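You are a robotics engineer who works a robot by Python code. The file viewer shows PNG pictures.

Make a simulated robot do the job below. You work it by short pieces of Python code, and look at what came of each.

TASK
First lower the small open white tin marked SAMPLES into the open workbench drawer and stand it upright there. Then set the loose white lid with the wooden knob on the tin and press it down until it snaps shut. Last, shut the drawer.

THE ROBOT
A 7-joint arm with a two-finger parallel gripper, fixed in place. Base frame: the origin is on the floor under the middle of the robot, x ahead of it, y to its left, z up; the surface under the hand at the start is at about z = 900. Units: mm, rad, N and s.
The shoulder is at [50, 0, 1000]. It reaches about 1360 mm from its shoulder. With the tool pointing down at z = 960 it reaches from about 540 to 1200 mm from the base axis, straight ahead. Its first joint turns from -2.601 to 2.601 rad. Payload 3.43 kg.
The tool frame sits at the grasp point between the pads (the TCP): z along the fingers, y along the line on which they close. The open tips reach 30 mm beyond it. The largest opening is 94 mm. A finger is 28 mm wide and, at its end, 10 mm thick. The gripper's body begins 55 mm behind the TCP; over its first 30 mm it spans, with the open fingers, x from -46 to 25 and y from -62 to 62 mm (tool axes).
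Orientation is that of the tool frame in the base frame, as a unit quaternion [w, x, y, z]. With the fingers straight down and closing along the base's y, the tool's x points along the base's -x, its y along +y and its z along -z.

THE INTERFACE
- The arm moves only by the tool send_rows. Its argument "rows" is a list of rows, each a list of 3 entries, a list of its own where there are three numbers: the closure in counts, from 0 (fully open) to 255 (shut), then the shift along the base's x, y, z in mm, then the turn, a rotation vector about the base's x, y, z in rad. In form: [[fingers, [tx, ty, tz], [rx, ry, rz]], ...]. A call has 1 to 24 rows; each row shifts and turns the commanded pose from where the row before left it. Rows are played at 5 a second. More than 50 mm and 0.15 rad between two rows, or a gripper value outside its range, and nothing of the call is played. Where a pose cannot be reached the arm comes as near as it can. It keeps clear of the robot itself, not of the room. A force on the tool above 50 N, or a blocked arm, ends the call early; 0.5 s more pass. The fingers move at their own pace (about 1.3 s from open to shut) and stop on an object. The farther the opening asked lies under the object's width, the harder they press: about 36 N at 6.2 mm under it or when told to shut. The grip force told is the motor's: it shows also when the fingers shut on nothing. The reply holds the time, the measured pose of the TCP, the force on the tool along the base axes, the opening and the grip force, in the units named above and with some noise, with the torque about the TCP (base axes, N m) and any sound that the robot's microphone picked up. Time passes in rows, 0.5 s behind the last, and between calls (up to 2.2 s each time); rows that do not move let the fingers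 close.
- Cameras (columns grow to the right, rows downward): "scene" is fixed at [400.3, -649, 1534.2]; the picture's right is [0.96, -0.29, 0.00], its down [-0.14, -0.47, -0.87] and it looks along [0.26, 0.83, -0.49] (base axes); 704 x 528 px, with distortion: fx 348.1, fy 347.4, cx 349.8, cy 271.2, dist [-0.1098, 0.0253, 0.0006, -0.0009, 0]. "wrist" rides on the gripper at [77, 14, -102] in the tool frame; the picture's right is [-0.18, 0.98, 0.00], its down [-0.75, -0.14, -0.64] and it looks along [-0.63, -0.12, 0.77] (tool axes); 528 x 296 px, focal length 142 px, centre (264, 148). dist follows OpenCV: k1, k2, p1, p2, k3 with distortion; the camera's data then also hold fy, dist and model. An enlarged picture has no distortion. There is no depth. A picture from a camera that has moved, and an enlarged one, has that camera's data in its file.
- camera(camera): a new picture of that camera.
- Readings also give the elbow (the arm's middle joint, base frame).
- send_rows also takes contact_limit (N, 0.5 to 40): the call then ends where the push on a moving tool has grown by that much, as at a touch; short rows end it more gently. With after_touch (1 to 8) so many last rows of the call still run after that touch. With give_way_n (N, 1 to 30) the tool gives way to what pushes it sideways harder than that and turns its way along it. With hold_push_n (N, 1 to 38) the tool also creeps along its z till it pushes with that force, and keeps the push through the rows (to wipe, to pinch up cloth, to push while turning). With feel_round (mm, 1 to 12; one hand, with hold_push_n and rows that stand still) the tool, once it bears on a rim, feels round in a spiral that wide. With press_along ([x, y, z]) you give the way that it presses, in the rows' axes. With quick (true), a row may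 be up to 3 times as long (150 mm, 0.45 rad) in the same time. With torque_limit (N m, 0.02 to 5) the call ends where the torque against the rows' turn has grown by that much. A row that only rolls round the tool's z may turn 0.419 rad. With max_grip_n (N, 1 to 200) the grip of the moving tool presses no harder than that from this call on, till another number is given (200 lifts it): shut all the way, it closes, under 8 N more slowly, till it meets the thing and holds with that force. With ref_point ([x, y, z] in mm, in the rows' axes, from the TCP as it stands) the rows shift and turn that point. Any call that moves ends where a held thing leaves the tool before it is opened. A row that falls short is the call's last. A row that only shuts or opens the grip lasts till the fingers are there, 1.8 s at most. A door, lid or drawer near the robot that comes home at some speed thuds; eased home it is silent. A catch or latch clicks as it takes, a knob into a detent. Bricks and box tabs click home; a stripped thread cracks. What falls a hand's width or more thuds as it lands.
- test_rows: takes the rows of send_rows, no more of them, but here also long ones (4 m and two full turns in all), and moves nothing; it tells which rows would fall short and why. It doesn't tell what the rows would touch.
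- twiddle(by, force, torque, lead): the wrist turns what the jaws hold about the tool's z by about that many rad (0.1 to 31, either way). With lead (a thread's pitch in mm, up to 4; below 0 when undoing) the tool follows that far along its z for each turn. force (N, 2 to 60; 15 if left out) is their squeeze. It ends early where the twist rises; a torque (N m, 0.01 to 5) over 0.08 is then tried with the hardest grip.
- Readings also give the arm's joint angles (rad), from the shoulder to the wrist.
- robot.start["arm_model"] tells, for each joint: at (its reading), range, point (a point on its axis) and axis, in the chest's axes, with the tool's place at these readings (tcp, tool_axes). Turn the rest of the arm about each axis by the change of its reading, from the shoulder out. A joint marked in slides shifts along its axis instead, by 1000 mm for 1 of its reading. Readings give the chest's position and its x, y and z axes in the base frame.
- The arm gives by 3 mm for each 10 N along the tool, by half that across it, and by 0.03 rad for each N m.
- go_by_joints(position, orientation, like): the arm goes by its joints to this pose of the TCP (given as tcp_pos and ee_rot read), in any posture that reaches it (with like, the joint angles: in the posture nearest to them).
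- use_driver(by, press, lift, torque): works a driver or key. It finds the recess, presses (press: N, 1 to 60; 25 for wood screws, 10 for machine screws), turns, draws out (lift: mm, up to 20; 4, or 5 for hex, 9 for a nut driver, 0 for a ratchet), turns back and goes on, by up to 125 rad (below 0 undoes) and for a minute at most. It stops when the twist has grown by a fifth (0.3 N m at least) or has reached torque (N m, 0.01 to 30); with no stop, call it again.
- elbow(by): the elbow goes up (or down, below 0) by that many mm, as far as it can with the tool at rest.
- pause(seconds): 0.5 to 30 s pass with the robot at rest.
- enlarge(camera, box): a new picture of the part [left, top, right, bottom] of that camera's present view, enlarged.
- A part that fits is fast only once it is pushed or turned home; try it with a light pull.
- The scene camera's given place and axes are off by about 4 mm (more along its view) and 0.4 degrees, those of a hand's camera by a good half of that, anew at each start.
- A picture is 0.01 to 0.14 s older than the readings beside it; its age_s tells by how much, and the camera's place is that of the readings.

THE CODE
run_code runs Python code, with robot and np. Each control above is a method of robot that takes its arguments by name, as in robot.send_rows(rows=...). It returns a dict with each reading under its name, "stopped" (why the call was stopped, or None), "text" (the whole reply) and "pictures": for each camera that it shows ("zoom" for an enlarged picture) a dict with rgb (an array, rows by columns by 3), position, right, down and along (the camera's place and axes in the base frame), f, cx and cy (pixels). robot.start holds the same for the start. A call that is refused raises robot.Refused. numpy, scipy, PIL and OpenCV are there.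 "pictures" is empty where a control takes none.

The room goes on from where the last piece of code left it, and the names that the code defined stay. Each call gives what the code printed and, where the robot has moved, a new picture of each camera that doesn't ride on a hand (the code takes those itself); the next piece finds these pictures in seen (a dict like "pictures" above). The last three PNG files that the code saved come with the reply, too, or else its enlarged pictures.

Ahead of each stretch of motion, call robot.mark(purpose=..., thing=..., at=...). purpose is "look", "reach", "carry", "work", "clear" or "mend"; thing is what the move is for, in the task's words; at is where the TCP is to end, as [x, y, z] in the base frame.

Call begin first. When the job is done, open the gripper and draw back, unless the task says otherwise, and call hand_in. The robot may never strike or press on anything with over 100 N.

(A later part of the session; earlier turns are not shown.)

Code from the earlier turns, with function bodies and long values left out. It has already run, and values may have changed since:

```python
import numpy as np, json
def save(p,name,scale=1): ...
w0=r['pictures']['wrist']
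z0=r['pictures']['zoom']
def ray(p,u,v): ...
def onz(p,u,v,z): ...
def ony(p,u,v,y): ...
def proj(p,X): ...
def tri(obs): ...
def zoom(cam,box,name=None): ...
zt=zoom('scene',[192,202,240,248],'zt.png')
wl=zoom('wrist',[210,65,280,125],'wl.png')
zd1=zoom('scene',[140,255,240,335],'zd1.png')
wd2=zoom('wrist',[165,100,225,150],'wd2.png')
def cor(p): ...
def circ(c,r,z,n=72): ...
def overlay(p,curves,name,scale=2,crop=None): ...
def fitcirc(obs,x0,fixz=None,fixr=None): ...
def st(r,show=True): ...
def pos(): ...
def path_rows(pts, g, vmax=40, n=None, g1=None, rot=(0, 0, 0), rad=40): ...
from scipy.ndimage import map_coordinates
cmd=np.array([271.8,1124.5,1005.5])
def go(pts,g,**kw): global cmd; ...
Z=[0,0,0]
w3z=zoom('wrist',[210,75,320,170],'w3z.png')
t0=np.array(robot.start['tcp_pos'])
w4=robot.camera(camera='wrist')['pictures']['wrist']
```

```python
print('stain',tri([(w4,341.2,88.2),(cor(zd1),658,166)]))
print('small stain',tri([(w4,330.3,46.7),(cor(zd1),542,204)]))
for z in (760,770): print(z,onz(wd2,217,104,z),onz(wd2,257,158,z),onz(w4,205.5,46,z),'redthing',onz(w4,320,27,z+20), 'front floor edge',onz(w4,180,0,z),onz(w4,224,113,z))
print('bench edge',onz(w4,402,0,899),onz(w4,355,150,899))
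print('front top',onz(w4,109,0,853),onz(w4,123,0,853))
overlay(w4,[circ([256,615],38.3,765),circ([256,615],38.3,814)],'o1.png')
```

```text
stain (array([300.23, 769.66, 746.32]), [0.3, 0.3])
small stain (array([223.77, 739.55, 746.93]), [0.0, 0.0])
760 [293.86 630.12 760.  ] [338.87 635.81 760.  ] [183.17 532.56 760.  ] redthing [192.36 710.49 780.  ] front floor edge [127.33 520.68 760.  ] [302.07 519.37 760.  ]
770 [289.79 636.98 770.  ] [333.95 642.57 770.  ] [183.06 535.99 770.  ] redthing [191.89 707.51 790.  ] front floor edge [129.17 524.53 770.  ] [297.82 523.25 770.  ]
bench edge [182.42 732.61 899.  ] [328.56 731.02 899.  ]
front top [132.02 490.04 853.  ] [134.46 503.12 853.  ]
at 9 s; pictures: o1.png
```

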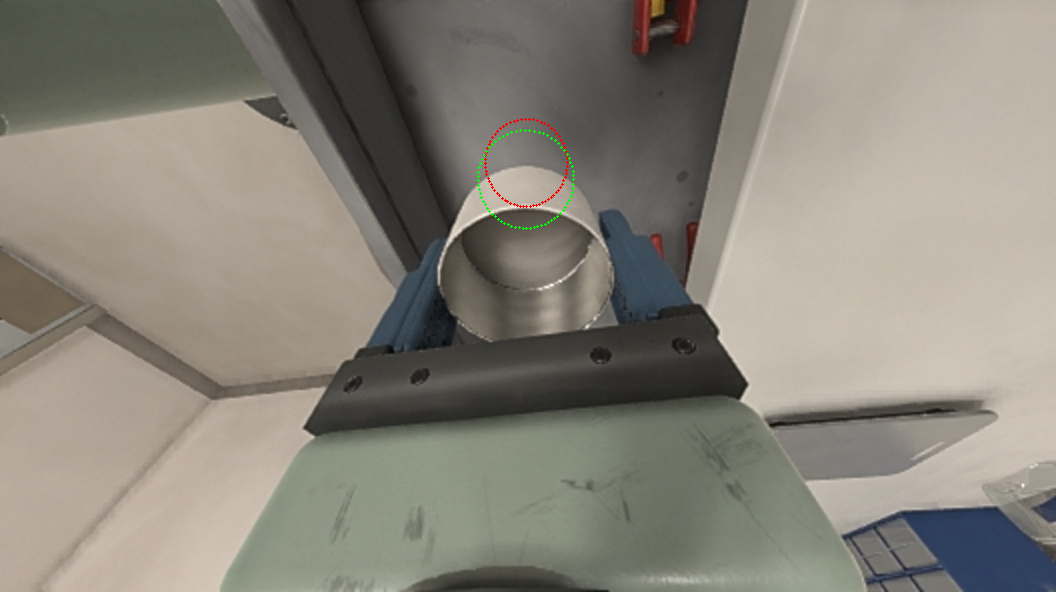

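```python
robot.mark(purpose='carry',thing='small open white tin marked SAMPLES',at=[256,628,789])
r=go([[256,628,800]],255,vmax=35)
r=st(robot.send_rows(rows=[[255,[0,0,-2],Z]]*10,contact_limit=3)); print(r['text'])
w5z=zoom('wrist',[210,75,320,170]); save(w5z,'w5z.png',2)
w5=robot.camera(camera='wrist')['pictures']['wrist']; save(w5,'w5.png',2)
z6=zoom('scene',[190,250,255,305],'z6.png')
print(w5z['position'])
```

```text
t 10.8 pos [254.9, 628.4, 800.5] rot [0.0, 0.0, 1.0, 0.002] F [0.0, 0.4, -0.8] M [0.0, -0.01, -0.03] w 76.4 gf 18.3 stop None
t 12.8 pos [255.5, 628.3, 789.4] rot [0.0, 0.0, 1.0, 0.002] F [0.1, 1.2, -0.2] M [-0.04, -0.01, -0.02] w 76.4 gf 16.9 stop stopped in row 7: the force on the tool changed by as much as was asked; the commanded pose now lies on the row's line, as far along as the tool got
t: 12.8
tcp_pos: [255.5, 628.3, 789.4]
ee_rot: [0.0, 0.0, 1.0, 0.002]
ft_force: [0.1, 1.2, -0.2]
moment: [-0.04, -0.01, -0.02]
grip_width: 76.4
grip_force: 16.9
joint angles: [-1.253, 1.553, 0.077, 0.084, 0.0, -1.553, 1.253]
elbow: [223.6, 532.6, 989.1]
joints allow a turn about the tool's z of: [1.745, -4.189]
chest position: [-1.1, 1.3, 999.2]
chest axes: [[1.0, 0.0, 0.0], [0.0, 1.0, 0.0], [0.0, 0.0, 1.0]]
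stopped in row 7: the force on the tool changed by as much as was asked; the commanded pose now lies on the row's line, as far along as the tool got
[179.2 642.  889.5]
at 13 s; pictures: scene, w5z.png, w5.png, z6.png
```

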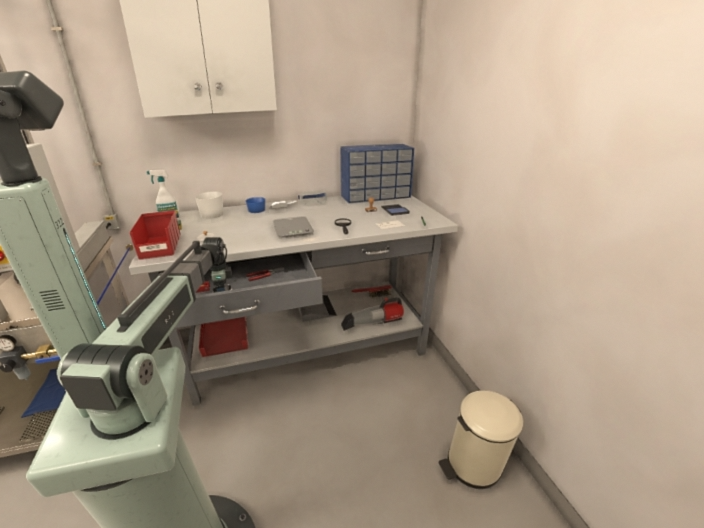

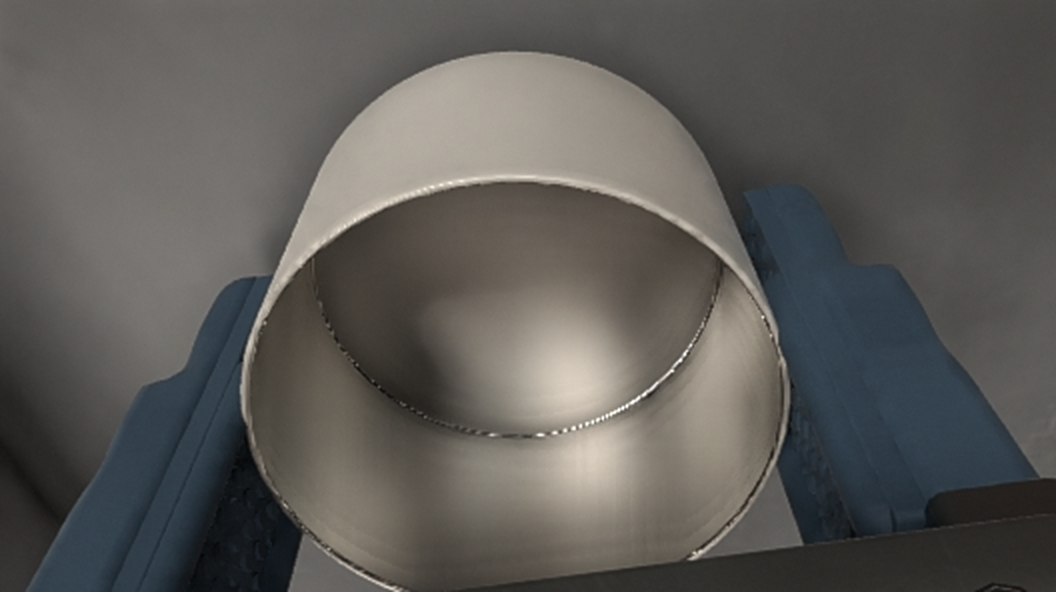

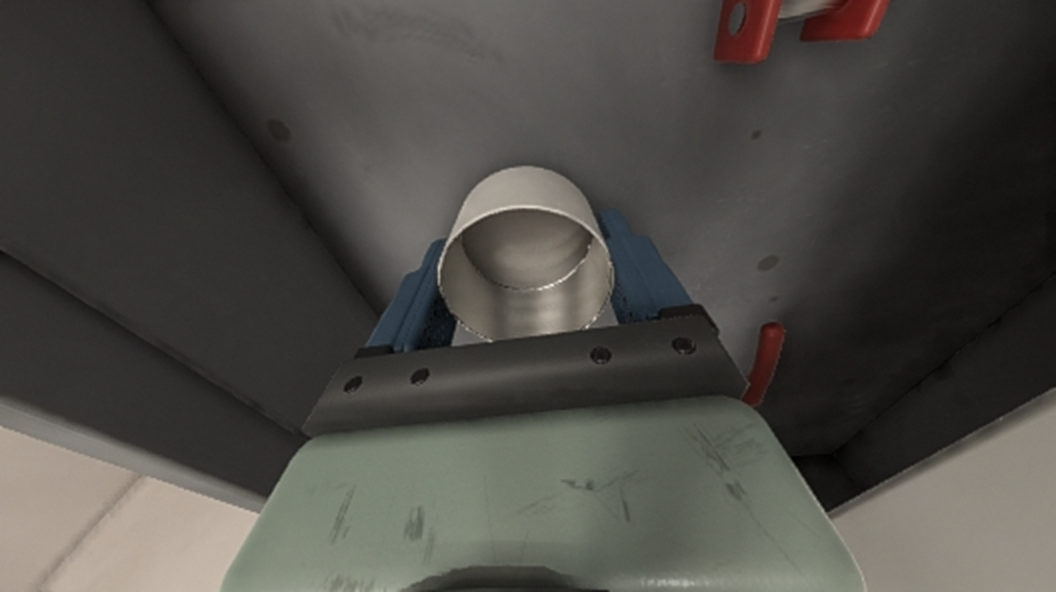

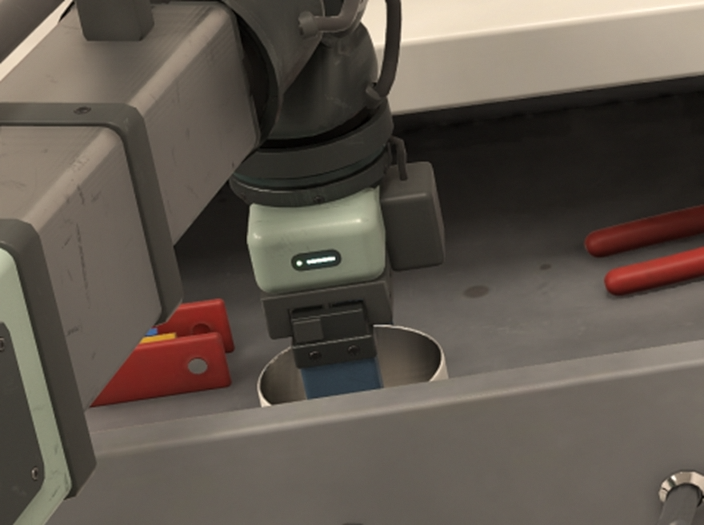

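```python
place_cam=np.array(w5z['position']); print('tcp from cam',place_cam-[-77,14.2,102])
print('bin back top corner',tri([(cor(z0),98,238),(w0,283,18)]))
print('bin front',tri([(cor(z0),50,341),(w0,135,54)]))
zc=cor(zt)
c=[200,910]
for nm,(u,v) in dict(knobtop=(230,331),knobL=(203,351),knobR=(259,345),lidL=(138,425),lidR=(354,408),neckL=(221,376),neckR=(252,374)).items(): print(nm,ony(zc,u,v,910))
cs=[circ(c,41,899.5),circ(c,41,914),circ(c,11,937.5,24),circ(c,6,925,12)]
overlay(zc,cs,'o1.png',3,[100,300,400,500]); overlay(wl,cs,'o2.png',3,[140,30,360,250])
```

```text
tcp from cam [256.2 627.8 787.5]
bin back top corner (array([  73.58, 1018.06, 1022.27]), [0.2, 0.2])
bin front (array([  71.6 ,  787.63, 1021.79]), [0.6, 0.6])
knobtop [200.48 910.   944.46]
knobL [188.89 910.   937.26]
knobR [210.05 910.   937.22]
lidL [158.69 910.   908.88]
lidR [240.59 910.   905.68]
neckL [193.44 910.   925.83]
neckR [205.09 910.   925.22]
at 13 s; pictures: o1.png, o2.png
```

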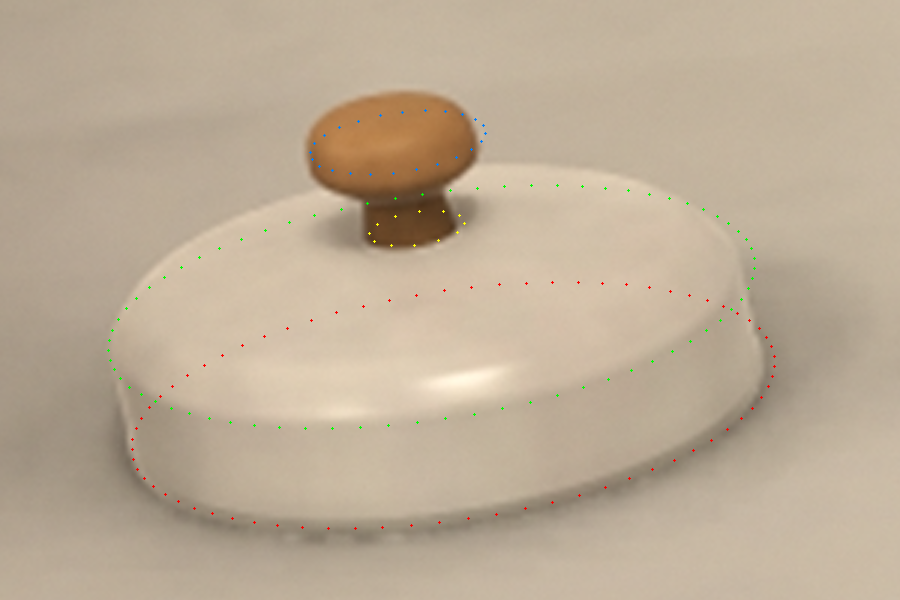

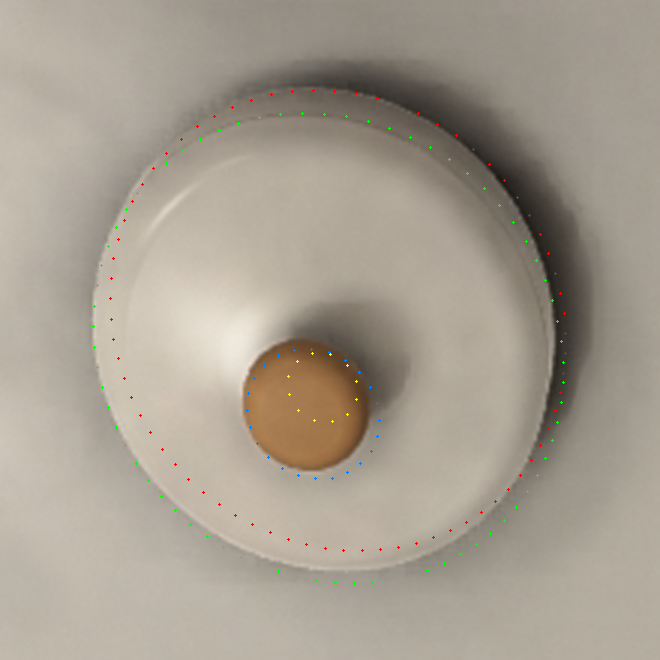

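```python
robot.mark(purpose='clear',thing='small open white tin marked SAMPLES',at=[256,628,789])
r=st(robot.send_rows(rows=[[0,Z,Z]]))
w6z=zoom('wrist',[210,75,320,170]); print(w6z['position'])
print('diff',np.abs(w6z['rgb'][20:100,160:360].astype(float)-w5z['rgb'][20:100,160:360]).mean())
cmd=np.array([256,628,788.6])
robot.mark(purpose='reach',thing='loose white lid with the wooden knob',at=[200,909.5,956])
rows=path_rows([cmd,[256,628,1015],[200,909.5,1015],[200,909.5,992]],0,rad=90,vmax=42)
zz=cmd[2]+np.cumsum([r_[1][2] for r_ in rows]); yy=cmd[1]+np.cumsum([r_[1][1] for r_ in rows])
k=0
for i,r_ in enumerate(rows):
    if zz[i]>930 or k: k+=1; r_[0]=min(130,k*26)
print(np.c_[yy,zz,[r_[0] for r_ in rows]])
assert r['grip_width']>90
r=st(robot.send_rows(rows=rows)); cmd=np.array([200,909.5,992.])
w7z=zoom('wrist',[210,65,320,160]); print(w7z['position'])
c=[199.5,909.3]
cs=[circ(c,41,899.5),circ(c,40.3,914),circ(c,10.6,937.3,24)]
overlay(w7z,cs,'o1.png')
z7=zoom('scene',[175,200,235,255],'z7.png')
z8=zoom('scene',[190,250,255,305],'z8.png')
```

```text
t 13.5 pos [255.6, 628.3, 789.3] rot [0.0, 0.0, 1.0, 0.002] F [0.0, -0.8, 0.0] M [0.0, 0.04, 0.01] w 94.1 gf 0.0 stop None
[179.2 642.  889.5]
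diff 3.710166666666667
[[ 628.    802.32    0.  ]
 [ 628.    829.75    0.  ]
 [ 628.    870.9     0.  ]
 [ 628.    912.05    0.  ]
 [ 630.61  953.03   26.  ]
 [ 647.61  989.82   52.  ]
 [ 681.79 1010.62   78.  ]
 [ 721.77 1015.    104.  ]
 [ 762.13 1015.    130.  ]
 [ 802.49 1015.    130.  ]
 [ 842.85 1014.79  130.  ]
 [ 883.14 1012.62  130.  ]
 [ 908.7  1005.52  130.  ]
 [ 909.5   992.    130.  ]]
t 16.8 pos [200.5, 910.1, 990.6] rot [0.001, 0.0, 1.0, 0.0] F [-0.4, -0.7, -0.5] M [-0.02, 0.01, -0.02] w 46.3 gf 0.1 stop None
[ 122.1  924.  1092.2]
at 17 s; pictures: scene, o1.png, z7.png, z8.png
```

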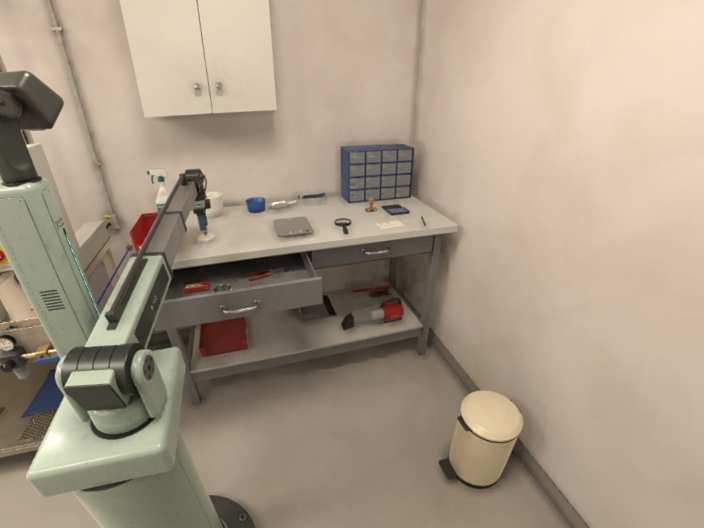

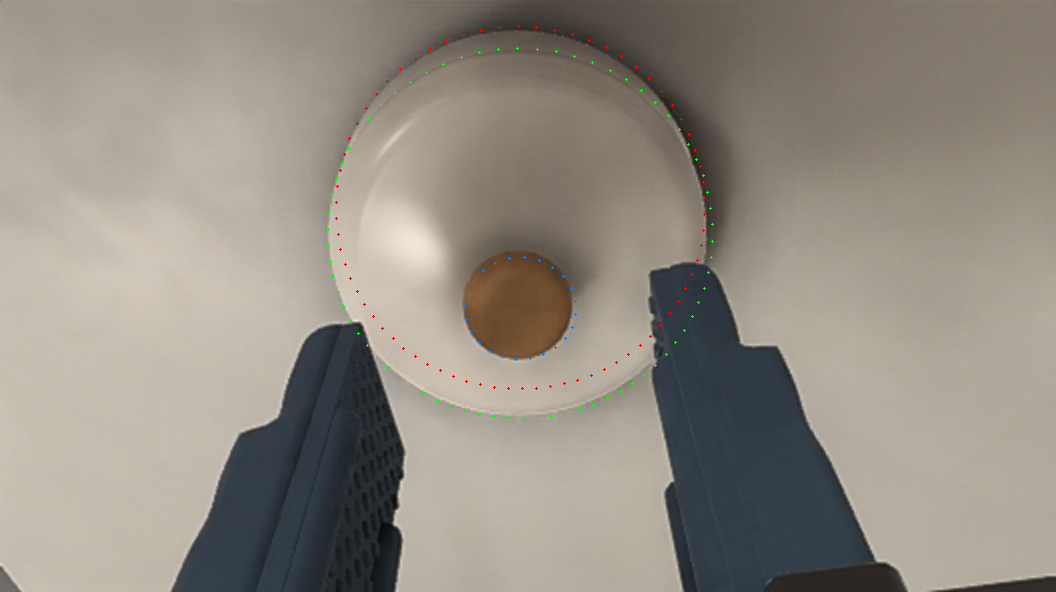

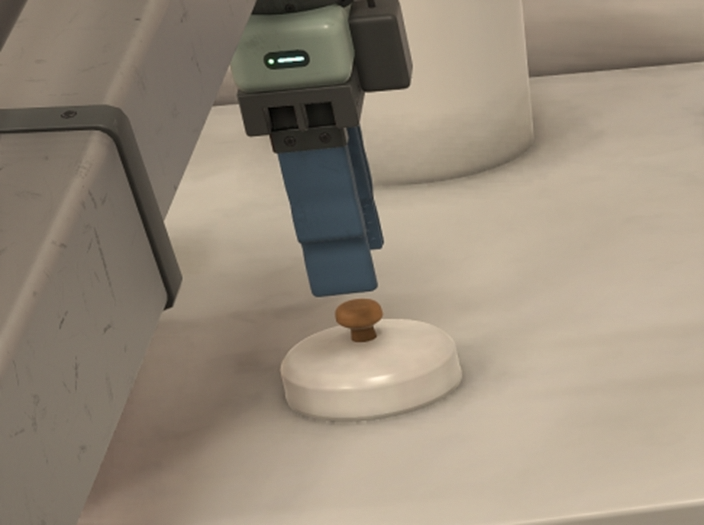

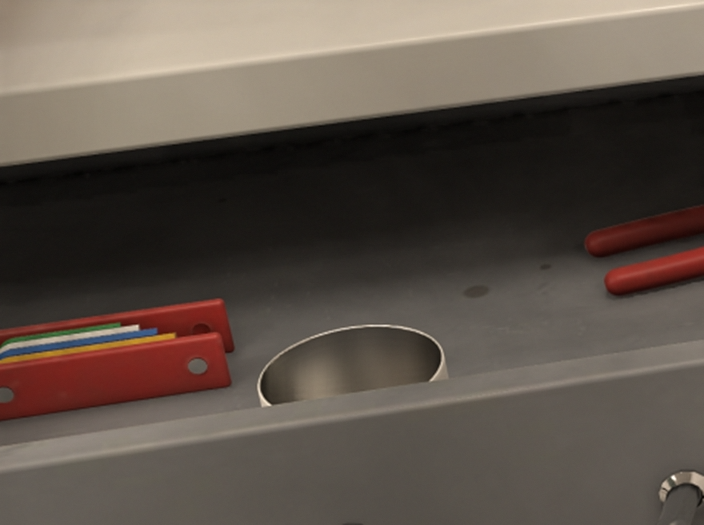

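```python
r=go([cmd+[0.1,-0.8,-34.0]],130,n=4)
print(robot.camera(camera='wrist')['pictures']['wrist']['position'])
assert abs(r['ft_force'][2])<3
r=st(robot.send_rows(rows=[[255,Z,Z]],max_grip_n=200))
w8z=zoom('wrist',[210,75,320,170]); print(w8z['position'])
overlay(w8z,cs,'o1.png')
z9=zoom('scene',[185,212,225,250],'z9.png')
```

```text
t 18.0 pos [199.7, 908.2, 959.3] rot [0.001, 0.0, 1.0, 0.001] F [-1.2, 0.3, -0.6] M [0.0, -0.01, 0.01] w 46.3 gf 0.0 stop None
[ 121.7  922.8 1060.4]
t 18.9 pos [199.7, 908.3, 959.3] rot [0.001, 0.0, 1.0, 0.001] F [-0.1, 0.2, -0.4] M [-0.02, -0.01, 0.03] w 18.9 gf 36.0 stop None
[ 121.7  922.9 1060.4]
at 19 s; pictures: scene, o1.png, z9.png
```

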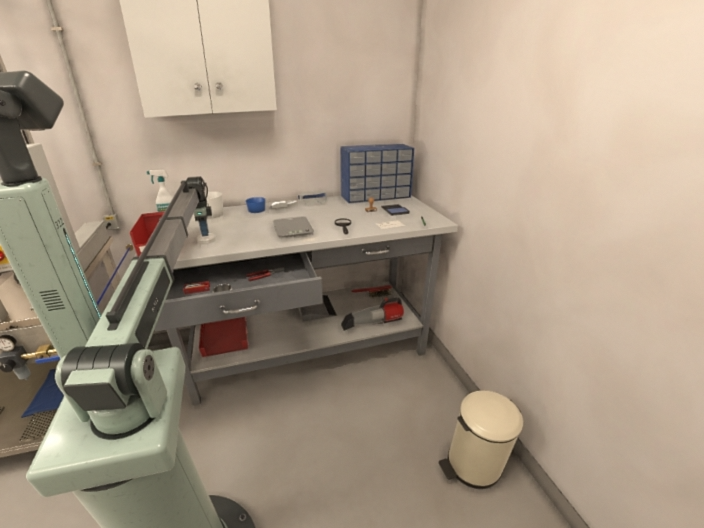

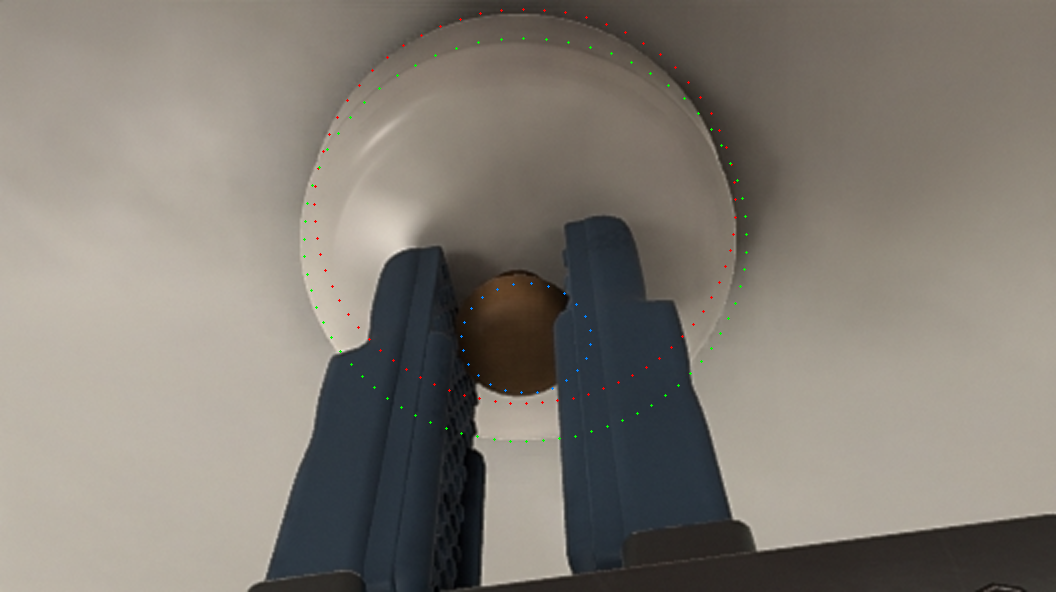

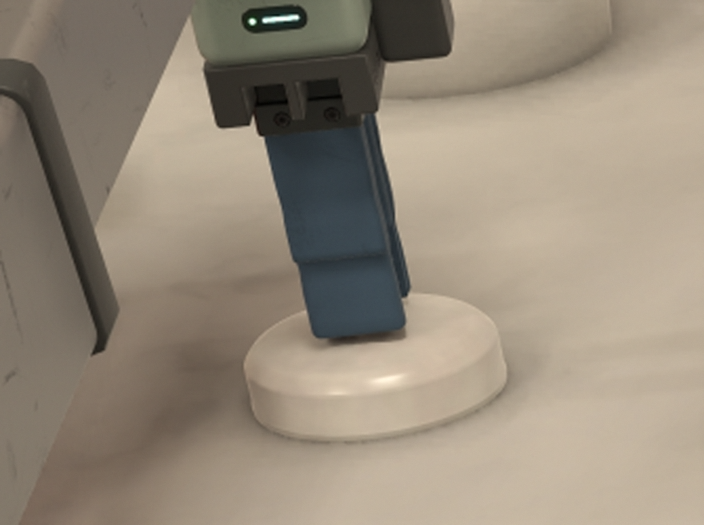

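```python
from scipy.ndimage import gaussian_filter
def edges(p,c,r,z,angs,span=2.5,sign=-1,sig=0.8):
    g=gaussian_filter(np.asarray(p['rgb']).astype(float).mean(2),sig); out=[]
    for a in np.radians(angs):
        rr=np.linspace(r-span,r+span,101)
        uv=proj(p,np.c_[c[0]+rr*np.cos(a),c[1]+rr*np.sin(a),np.full(101,z)])
        pr=map_coordinates(g,[uv[:,1]-.5,uv[:,0]-.5],order=3); d=np.gradient(pr)*sign
        i=d[3:-3].argmax()+3; out.append(tuple(uv[i]))
    return out
def tcp_of(p): return np.array(p['position'])-[-77,14.2,102]
# tin in hand at release
for p in (w3z,w5z,w6z):
    t=tcp_of(p)
    e=edges(p,t+[.5,0,0],38.3,t[2]-40.5,np.arange(125,236,8))
    x,rs=fitcirc([(p,e)],[t[0],t[1],38.3,t[2]-40.5],fixr=38.3); print('tin bottom',x[[0,1,3]]-t,np.abs(rs).max())
    x,rs=fitcirc([(p,e)],[t[0],t[1],38.3,t[2]-40.5],fixr=38.3,fixz=t[2]-40); print('   fixed z',x[:2]-t[:2],np.abs(rs).max())
t=tcp_of(w5z)
rim=[(u/2,v/2) for u,v in [(241,390),(262,310),(330,232),(430,185),(520,175),(620,192),(710,238),(775,320),(791,390),(765,485),(700,556),(380,584),(300,528),(258,465)]]
x,rs=fitcirc([(w5z,rim)],[t[0],t[1],38.3,t[2]+7],fixr=38.3); print('tin rim',x[[0,1,3]]-t,rs)
for p in (w7z,w8z):
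    t=tcp_of(p)
    e=edges(p,[199.5,908.5],40.7,900,np.arange(130,231,8))
    x,rs=fitcirc([(p,e)],[199.5,908.5,40.7,900],fixz=900.5); print('lid bottom',x[:3],x[:2]-t[:2],np.abs(rs).max())
e=edges(w7z,[199.5,908.5],40.3,913,[-30,-20,-10,0,10,20,30,85,90,95,-70,-80,-90,-100])
x,rs=fitcirc([(w7z,e)],[199.5,908.5,40.7,913],fixz=913);print('lid shoulder',x,rs)
kn=[(u/2,v/2) for u,v in [(462.5,304),(572.5,305),(517.5,250),(517.5,359.5)]]
print('knob',onz(w7z,517.5/2,304.8/2,937.3), tri([(w7z,517.5/2,304.8/2),(cor(zt),231,347),(wl,241.5,164.5)]))
```

```text
tin bottom [ -0.1   -0.96 -42.66] 0.2
   fixed z [-0.7  -0.74] 0.8
tin bottom [ -0.36  -1.02 -42.7 ] 0.2
   fixed z [-0.96 -0.8 ] 0.8
tin bottom [ -0.29  -1.04 -42.86] 0.2
   fixed z [-0.94 -0.81] 0.7
tin rim [ 0.07 -0.95  4.  ] [-0.2  0.1 -0.  -0.2  0.2  0.4 -0.3 -0.2 -0.1  0.4  0.1 -0.5 -0.1  0.5]
lid bottom [198.74 908.92  39.71] [-0.36 -0.88] 0.4
lid bottom [194.28 908.73  36.63] [-4.42  0.03] 4.4
lid shoulder [199.85 908.76  39.81 913.  ] [-0.1 -0.3 -0.3 -0.2 -0.   0.   0.4  0.1  0.  -0.2  0.9 -0.1 -0.1 -0.2]
knob [198.33 909.03 937.3 ] (array([198.61, 909.17, 937.53]), [0.4, 1.1, 0.7])
at 19 s; pictures: none, as the robot has not moved
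```

```python
robot.mark(purpose='carry',thing='loose white lid with the wooden knob',at=[255.5,627.9,850])
r=go([[cmd[0],cmd[1],1005],[255.5,627.9,1005],[255.5,627.9,870]],255,rad=50,vmax=40)
w9z=zoom('wrist',[210,75,320,170]); print(tcp_of(w9z))
w9=zoom('wrist',[205,55,325,165]); 
tc=tcp_of(w6z)+[-.2,-1,0]
t=tcp_of(w9)
overlay(w9,[circ(tc,38.3,tc[2]-42.7),circ(t+[.4,-.8,0],40,t[2]-59)],'o1.png')
save(w9z,'w9z.png',2)
z10=zoom('scene',[202,262,244,300],'z10.png')
```

```text
t 21.9 pos [254.0, 626.4, 870.2] rot [0.001, 0.0, 1.0, 0.001] F [0.4, -0.7, -0.3] M [0.0, -0.02, -0.01] w 18.9 gf 35.9 stop None
[253.8 626.9 868.9]
at 22 s; pictures: scene, o1.png, w9z.png, z10.png
```

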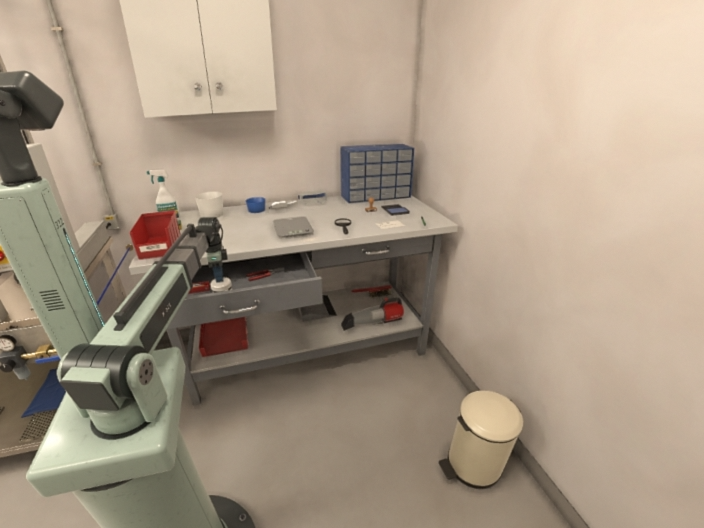

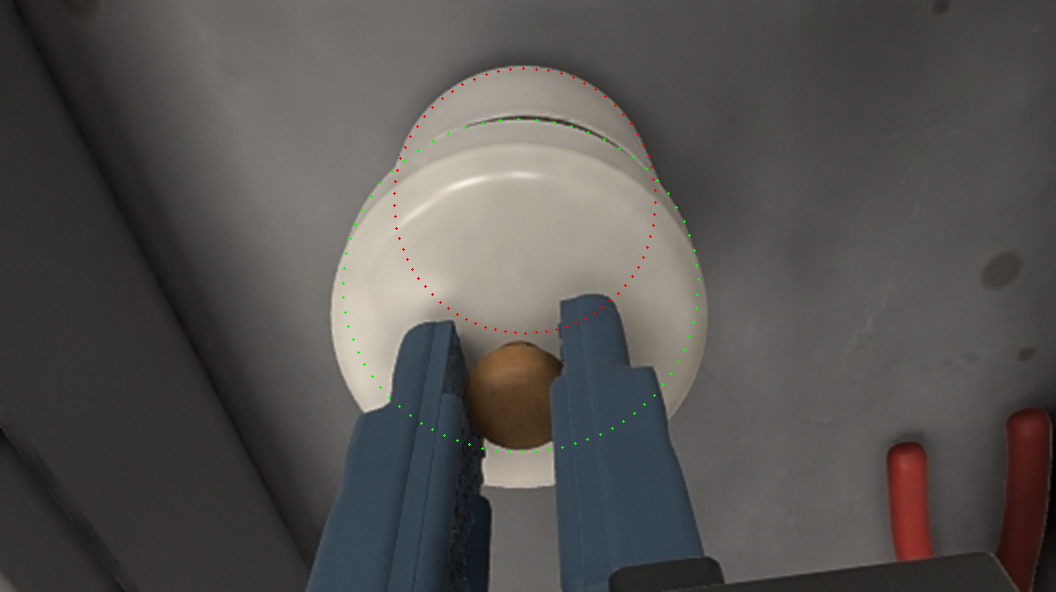

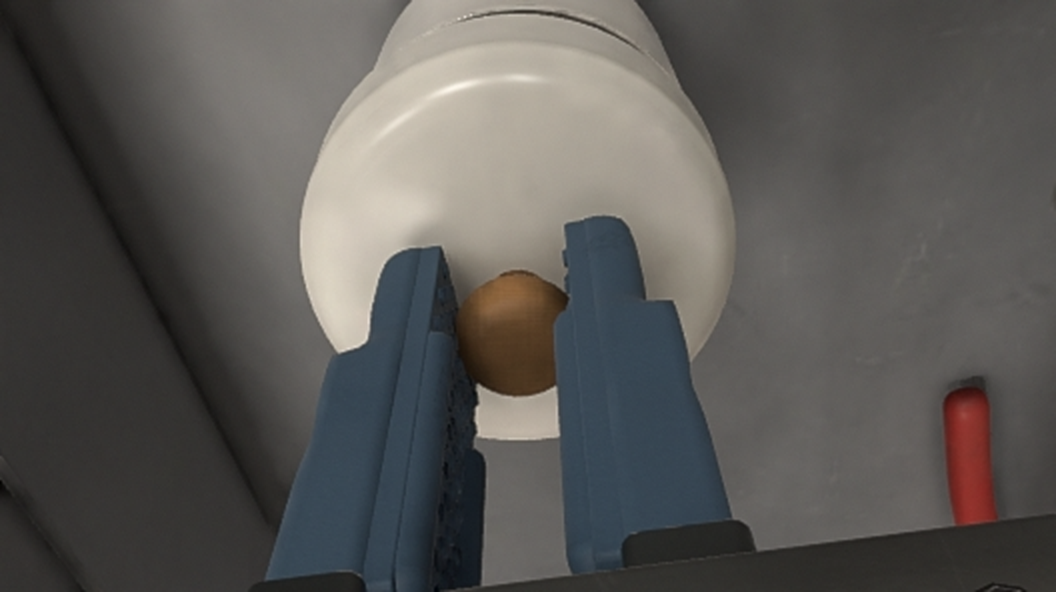

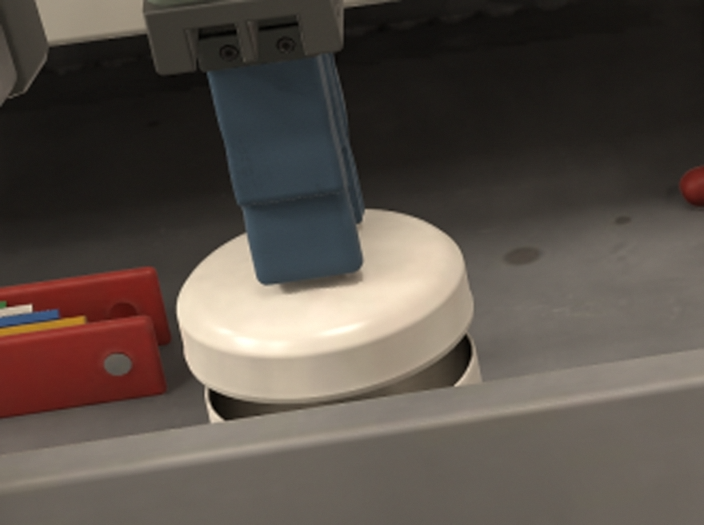

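```python
t=tcp_of(w9)
e=edges(w9,tc,38.3,tc[2]-42.7,np.arange(115,246,8))
x,rs=fitcirc([(w9,e)],[tc[0],tc[1],38.3,745],fixr=38.3); print('tin bottom',x[[0,1,3]],np.abs(rs).max())
x,rs=fitcirc([(w9,e)],[tc[0],tc[1],38.3,745],fixr=38.3,fixz=745.2); print('tin bottom',x[:2],np.abs(rs).max())
e=edges(w9z,t+[.4,-.8,0],39.8,t[2]-45.5,[-18,-10,-3,60,70,80,90,-80,-90,-100,-110])
x,rs=fitcirc([(w9z,e)],[t[0],t[1],40,0],fixz=t[2]-45.5);print('lid shoulder',x,rs)
zc=cor(z10)
for nm,(u,v),z in [('tinL',(204,392),796),('tinR',(477,352),796),('lidL',(184,362),812),('lidR',(474,312),812),('lidLtop',(177,308),826),('lidRtop',(466,265),826)]:
    print(nm,ony(zc,u,v,627))
z8c=cor(z8)
e=[(258,388),(275,355),(320,332),(370,324),(415,331),(440,347),(445,362)]
x,rs=fitcirc([(z8c,e)],[256,627,38.3,796],fixz=796); print('tin rim scene',x,rs)
tr=x
e=edges(zc,[254,626],40,812,np.arange(215,330,10),span=4)
for zz in (810,811,812,813):
    x,rs=fitcirc([(zc,e+[(184,362),(474,312)])],[254,626,40,812],fixz=zz); print('lid bottom scene',zz,x[:3],np.abs(rs).max())
overlay(zc,[circ(tr,tr[2],796),circ(x,x[2],813)],'o1.png',3,[150,180,520,440])
```

```text
tin bottom [254.54 626.75 750.54] 2.2
tin bottom [255.32 626.45] 3.1
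lid shoulder [255.32 625.67  40.02   0.  ] [ 0.  -0.2  0.  -0.   0.1  0.1 -0.1  0.1  0.1 -0.  -0.1]
tinL [215.91 627.   795.79]
tinR [292.56 627.   795.4 ]
lidL [212.44 627.   806.8 ]
lidR [293.92 627.   809.09]
lidLtop [213.93 627.   824.98]
lidRtop [294.27 627.   825.24]
tin rim scene [253.9  627.31  38.08 796.  ] [ 1.1 -1.3 -1.6 -0.4  2.1  1.1 -1.9]
lid bottom scene 810 [253.32 629.48  41.17] 3.0
lid bottom scene 811 [253.52 627.71  41.12] 3.0
lid bottom scene 812 [253.73 625.95  41.06] 3.0
lid bottom scene 813 [253.93 624.18  41.  ] 3.0
at 22 s; pictures: o1.png
```

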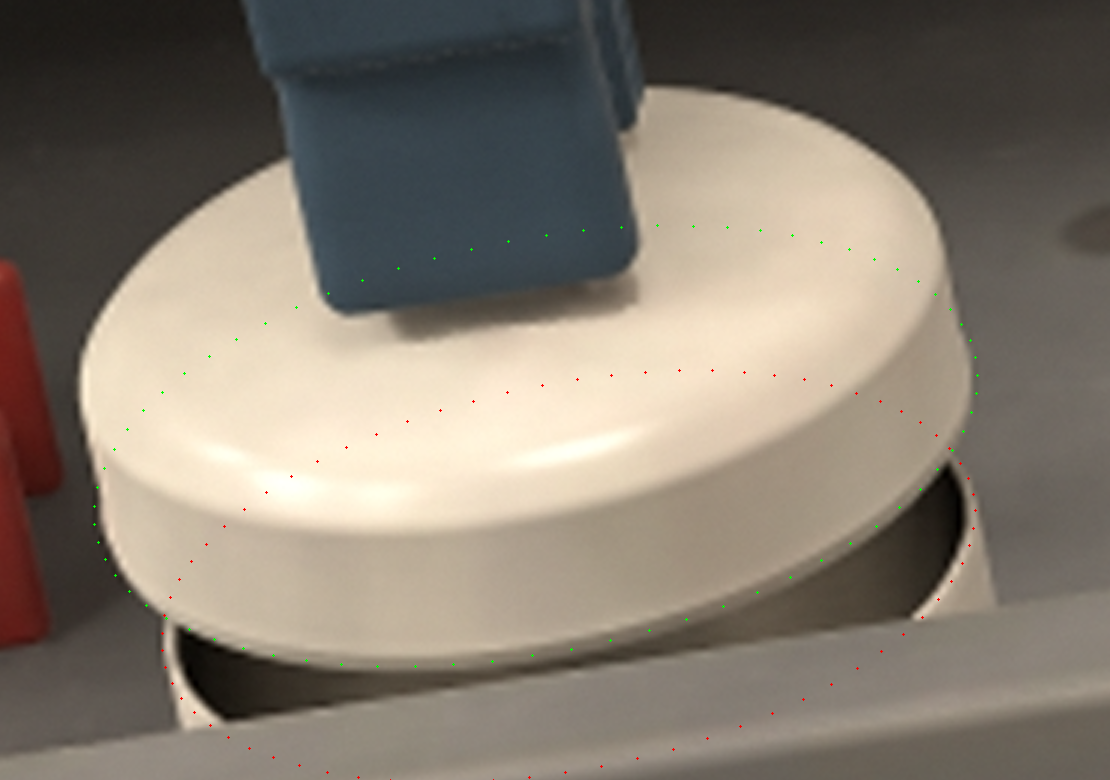

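```python
rows=[[255,[.3,.4,-4],Z],[255,[.2,.4,-4],Z],[255,[0,0,-3],Z]]+[[255,[0,0,-2],Z]]*11
r=st(robot.send_rows(rows=rows,contact_limit=6)); print(r['text'])
w10=zoom('wrist',[205,55,325,165]); save(w10,'w10.png',2); print(tcp_of(w10))
z11=zoom('scene',[202,262,244,300],'z11.png')
```

```text
t 23.9 pos [256.2, 629.1, 855.4] rot [0.001, 0.0, 1.0, 0.001] F [0.8, 0.5, 0.9] M [-0.06, 0.02, -0.01] w 18.9 gf 36.0 stop stopped in row 7: the force on the tool changed by as much as was asked; the commanded pose now lies on the row's line, as far along as the tool got
t: 23.9
tcp_pos: [256.2, 629.1, 855.4]
ee_rot: [0.001, 0.0, 1.0, 0.001]
ft_force: [0.8, 0.5, 0.9]
moment: [-0.06, 0.02, -0.01]
grip_width: 18.9
grip_force: 36.0
joint angles: [-1.255, 1.655, 0.079, 0.084, -0.003, -1.653, 1.255]
elbow: [222.5, 535.5, 1045.3]
joints allow a turn about the tool's z of: [1.745, -4.189]
chest position: [-1.1, 1.3, 999.2]
chest axes: [[1.0, 0.0, 0.0], [0.0, 1.0, 0.0], [0.0, 0.0, 1.0]]
stopped in row 7: the force on the tool changed by as much as was asked; the commanded pose now lies on the row's line, as far along as the tool got
[254.9 630.2 854.2]
at 24 s; pictures: scene, w10.png, z11.png
```

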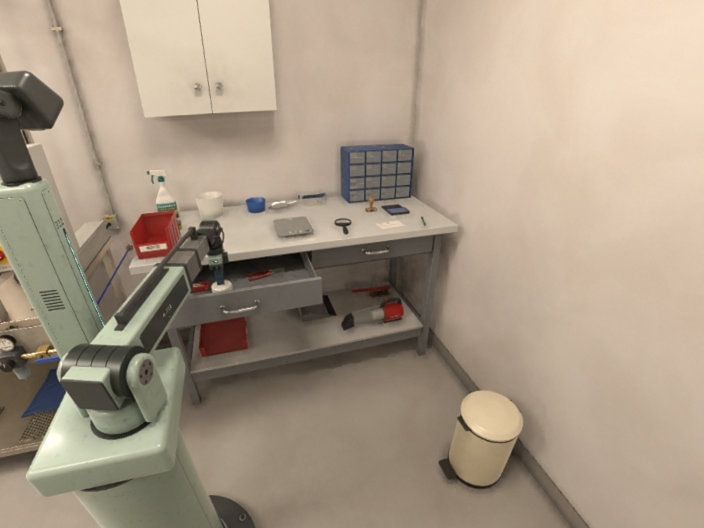

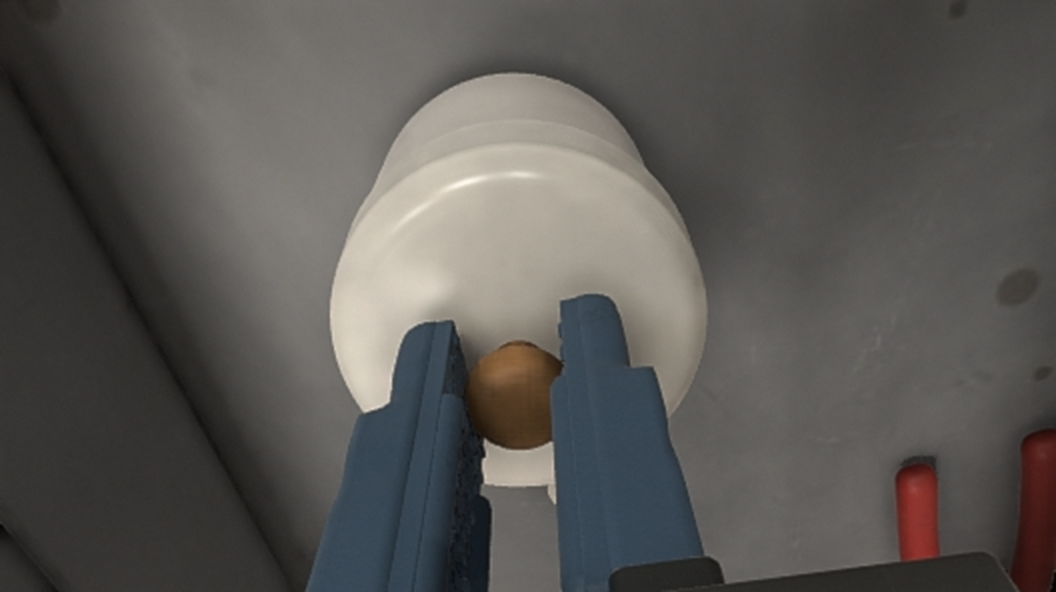

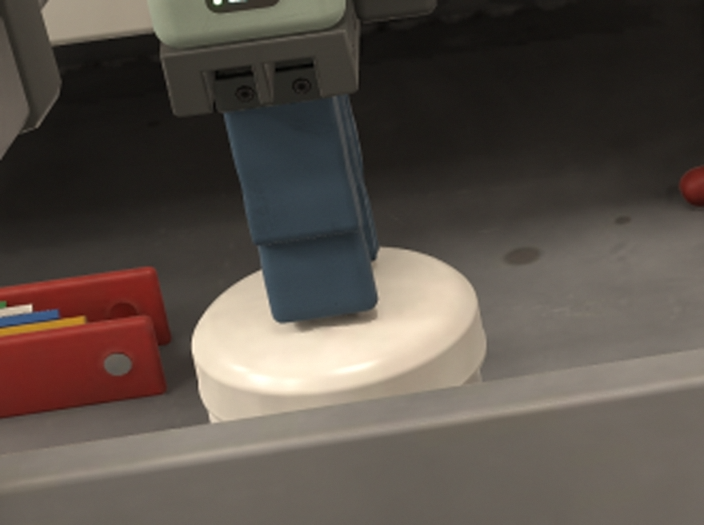

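```python
def offs(p):
    t=tcp_of(p)
    e=edges(p,tc,38.3,745.2,np.arange(124,237,8),span=4)
    x,rs=fitcirc([(p,e)],[tc[0],tc[1],38.3,745],fixr=38.3); print('tin bottom',x[[0,1,3]],np.abs(rs).max())
    x,rs=fitcirc([(p,e)],[tc[0],tc[1],38.3,745],fixr=38.3,fixz=745.2); print('tin bottom',x[:2],np.abs(rs).max())
    e=edges(p,t+[1,-1,0],40,t[2]-45.5,[-18,-10,-3,60,70,80,90,-80,-90,-100,-110])
    y,rs=fitcirc([(p,e)],[t[0],t[1],40,0],fixz=t[2]-44);print('lid shoulder',y[:3],np.abs(rs).max())
    print('tin - lid',x[:2]-y[:2])
offs(w9);offs(w10)
zc=cor(z11)
for nm,(u,v) in [('tinL',(209,420)),('tinR',(482,379)),('lidL',(198,385)),('lidR',(487,350)),('lidLtop',(192,347)),('lidRtop',(479,305))]:
    print(nm,ony(zc,u,v,627))
```

```text
tin bottom [255.31 626.69 745.49] 0.2
tin bottom [255.36 626.67] 0.2
lid shoulder [254.5  625.87  39.63] 0.2
tin - lid [0.86 0.8 ]
tin bottom [254.68 627.84 747.08] 0.6
tin bottom [254.98 627.69] 0.8
lid shoulder [255.36 629.14  39.68] 0.3
tin - lid [-0.38 -1.45]
tinL [215.5  627.   786.12]
tinR [292.46 627.   785.93]
lidL [214.74 627.   798.43]
lidR [295.44 627.   795.57]
lidLtop [215.5  627.   811.38]
lidRtop [295.68 627.   811.2 ]
at 24 s; pictures: none, as the robot has not moved
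```

```python
robot.mark(purpose='work',thing='loose white lid with the wooden knob',at=[255.3,627.5,843])
rows=[[255,[-.7,-1.5,0.2],Z],[255,[0,0,-0.3],Z]]+[[255,[0,0,-1],Z]]*16
r=st(robot.send_rows(rows=rows,contact_limit=10)); print(r['text'])
w11=zoom('wrist',[205,55,325,165]); save(w11,'w11.png',2); print(tcp_of(w11)); offs(w11)
z12=zoom('scene',[202,262,244,300],'z12.png')
```

```text
t 27.7 pos [256.0, 627.7, 841.3] rot [0.002, 0.0, 1.0, 0.001] F [0.2, 1.1, 6.0] M [0.04, -0.04, -0.02] w 18.9 gf 36.0 stop None
t: 27.7
tcp_pos: [256.0, 627.7, 841.3]
ee_rot: [0.002, 0.0, 1.0, 0.001]
ft_force: [0.2, 1.1, 6.0]
moment: [0.04, -0.04, -0.02]
grip_width: 18.9
grip_force: 36.0
joint angles: [-1.257, 1.634, 0.079, 0.082, -0.003, -1.63, 1.257]
elbow: [224.3, 532.1, 1035.9]
joints allow a turn about the tool's z of: [1.745, -4.189]
chest position: [-1.1, 1.2, 999.2]
chest axes: [[1.0, 0.0, 0.0], [0.0, 1.0, 0.0001], [0.0, -0.0001, 1.0]]
heard: snap
[255.4 628.7 839. ]
tin bottom [255.99 627.8  749.46] 2.2
tin bottom [256.74 627.47] 2.9
lid shoulder [256.36 627.84  39.72] 0.4
tin - lid [ 0.37 -0.37]
at 28 s; pictures: scene, w11.png, z12.png
```

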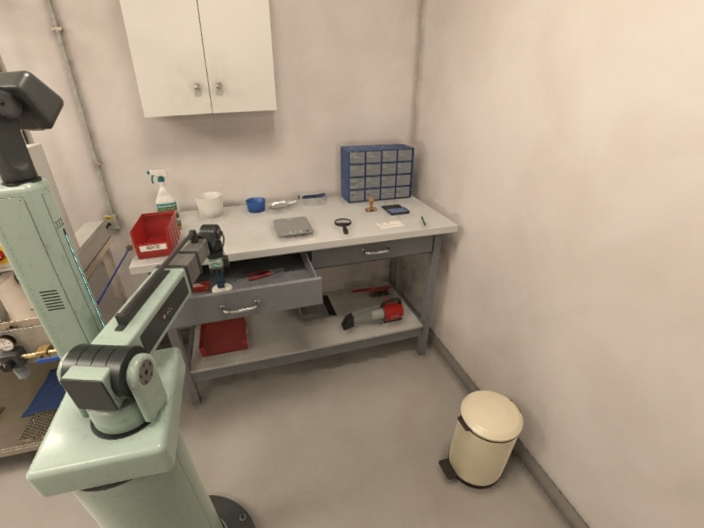

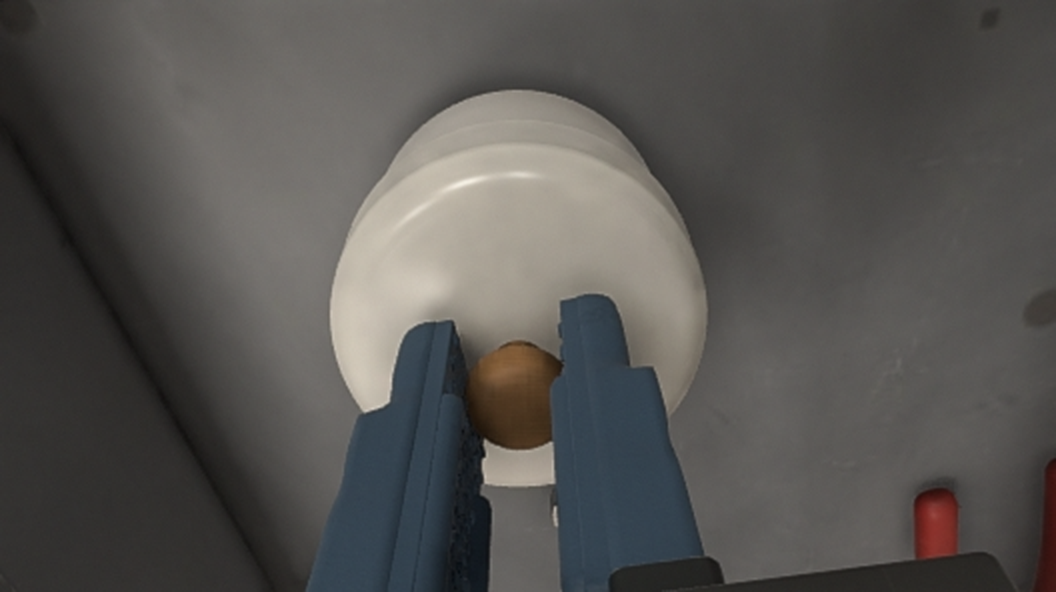

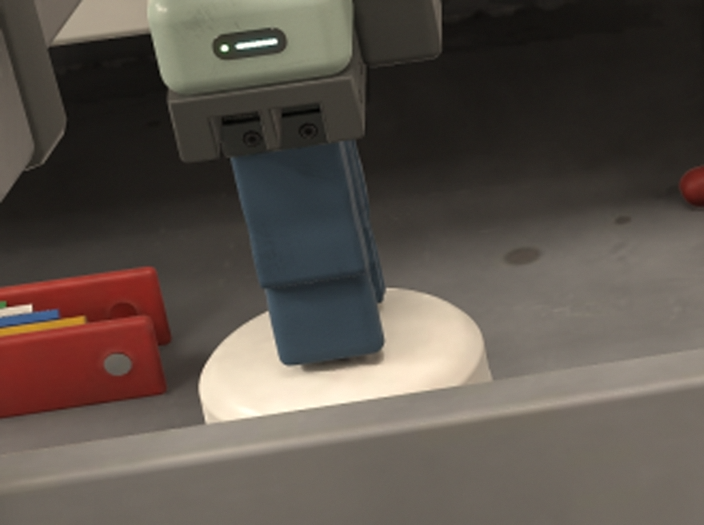

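```python
r=st(robot.send_rows(rows=[[255,[0,0,-1],Z]]*4)); print([l for l in r['text'].split('\n') if 'heard' in l])
w12=zoom('wrist',[205,55,325,165]); print(tcp_of(w12))
r=st(robot.send_rows(rows=[[255,[0,0,3],Z]]*3+[[255,[0,0,2],Z]])); print([l for l in r['text'].split('\n') if 'heard' in l])
w13=zoom('wrist',[205,55,325,165]); save(w13,'w13.png',2); print(tcp_of(w13))
for p in (w10,w11,w12,w13):
    g=p['rgb'][20:58,255:265].astype(float).mean((1,2)); d=np.gradient(g); i=d.argmax(); print('tin bottom edge row',20+(d[i-2:i+3]*np.arange(i-2,i+3)).sum()/d[i-2:i+3].sum())
z13=zoom('scene',[202,262,244,300],'z13.png')
```

```text
t 28.6 pos [255.8, 627.6, 841.2] rot [0.004, 0.0, 1.0, 0.003] F [0.5, 2.1, 18.5] M [0.01, -0.13, 0.02] w 18.9 gf 35.7 stop None
[]
[253.9 627.4 839.7]
t 29.7 pos [254.4, 626.8, 847.6] rot [0.002, 0.001, 1.0, 0.001] F [0.5, -0.5, 0.4] M [-0.01, 0.02, 0.01] w 18.9 gf 35.9 stop None
['heard: pop']
[254.7 627.9 847. ]
tin bottom edge row 36.21565699658703
tin bottom edge row 44.596705882352936
tin bottom edge row 44.30507082734552
tin bottom edge row 41.63476394849785
at 30 s; pictures: scene, w13.png, z13.png
```

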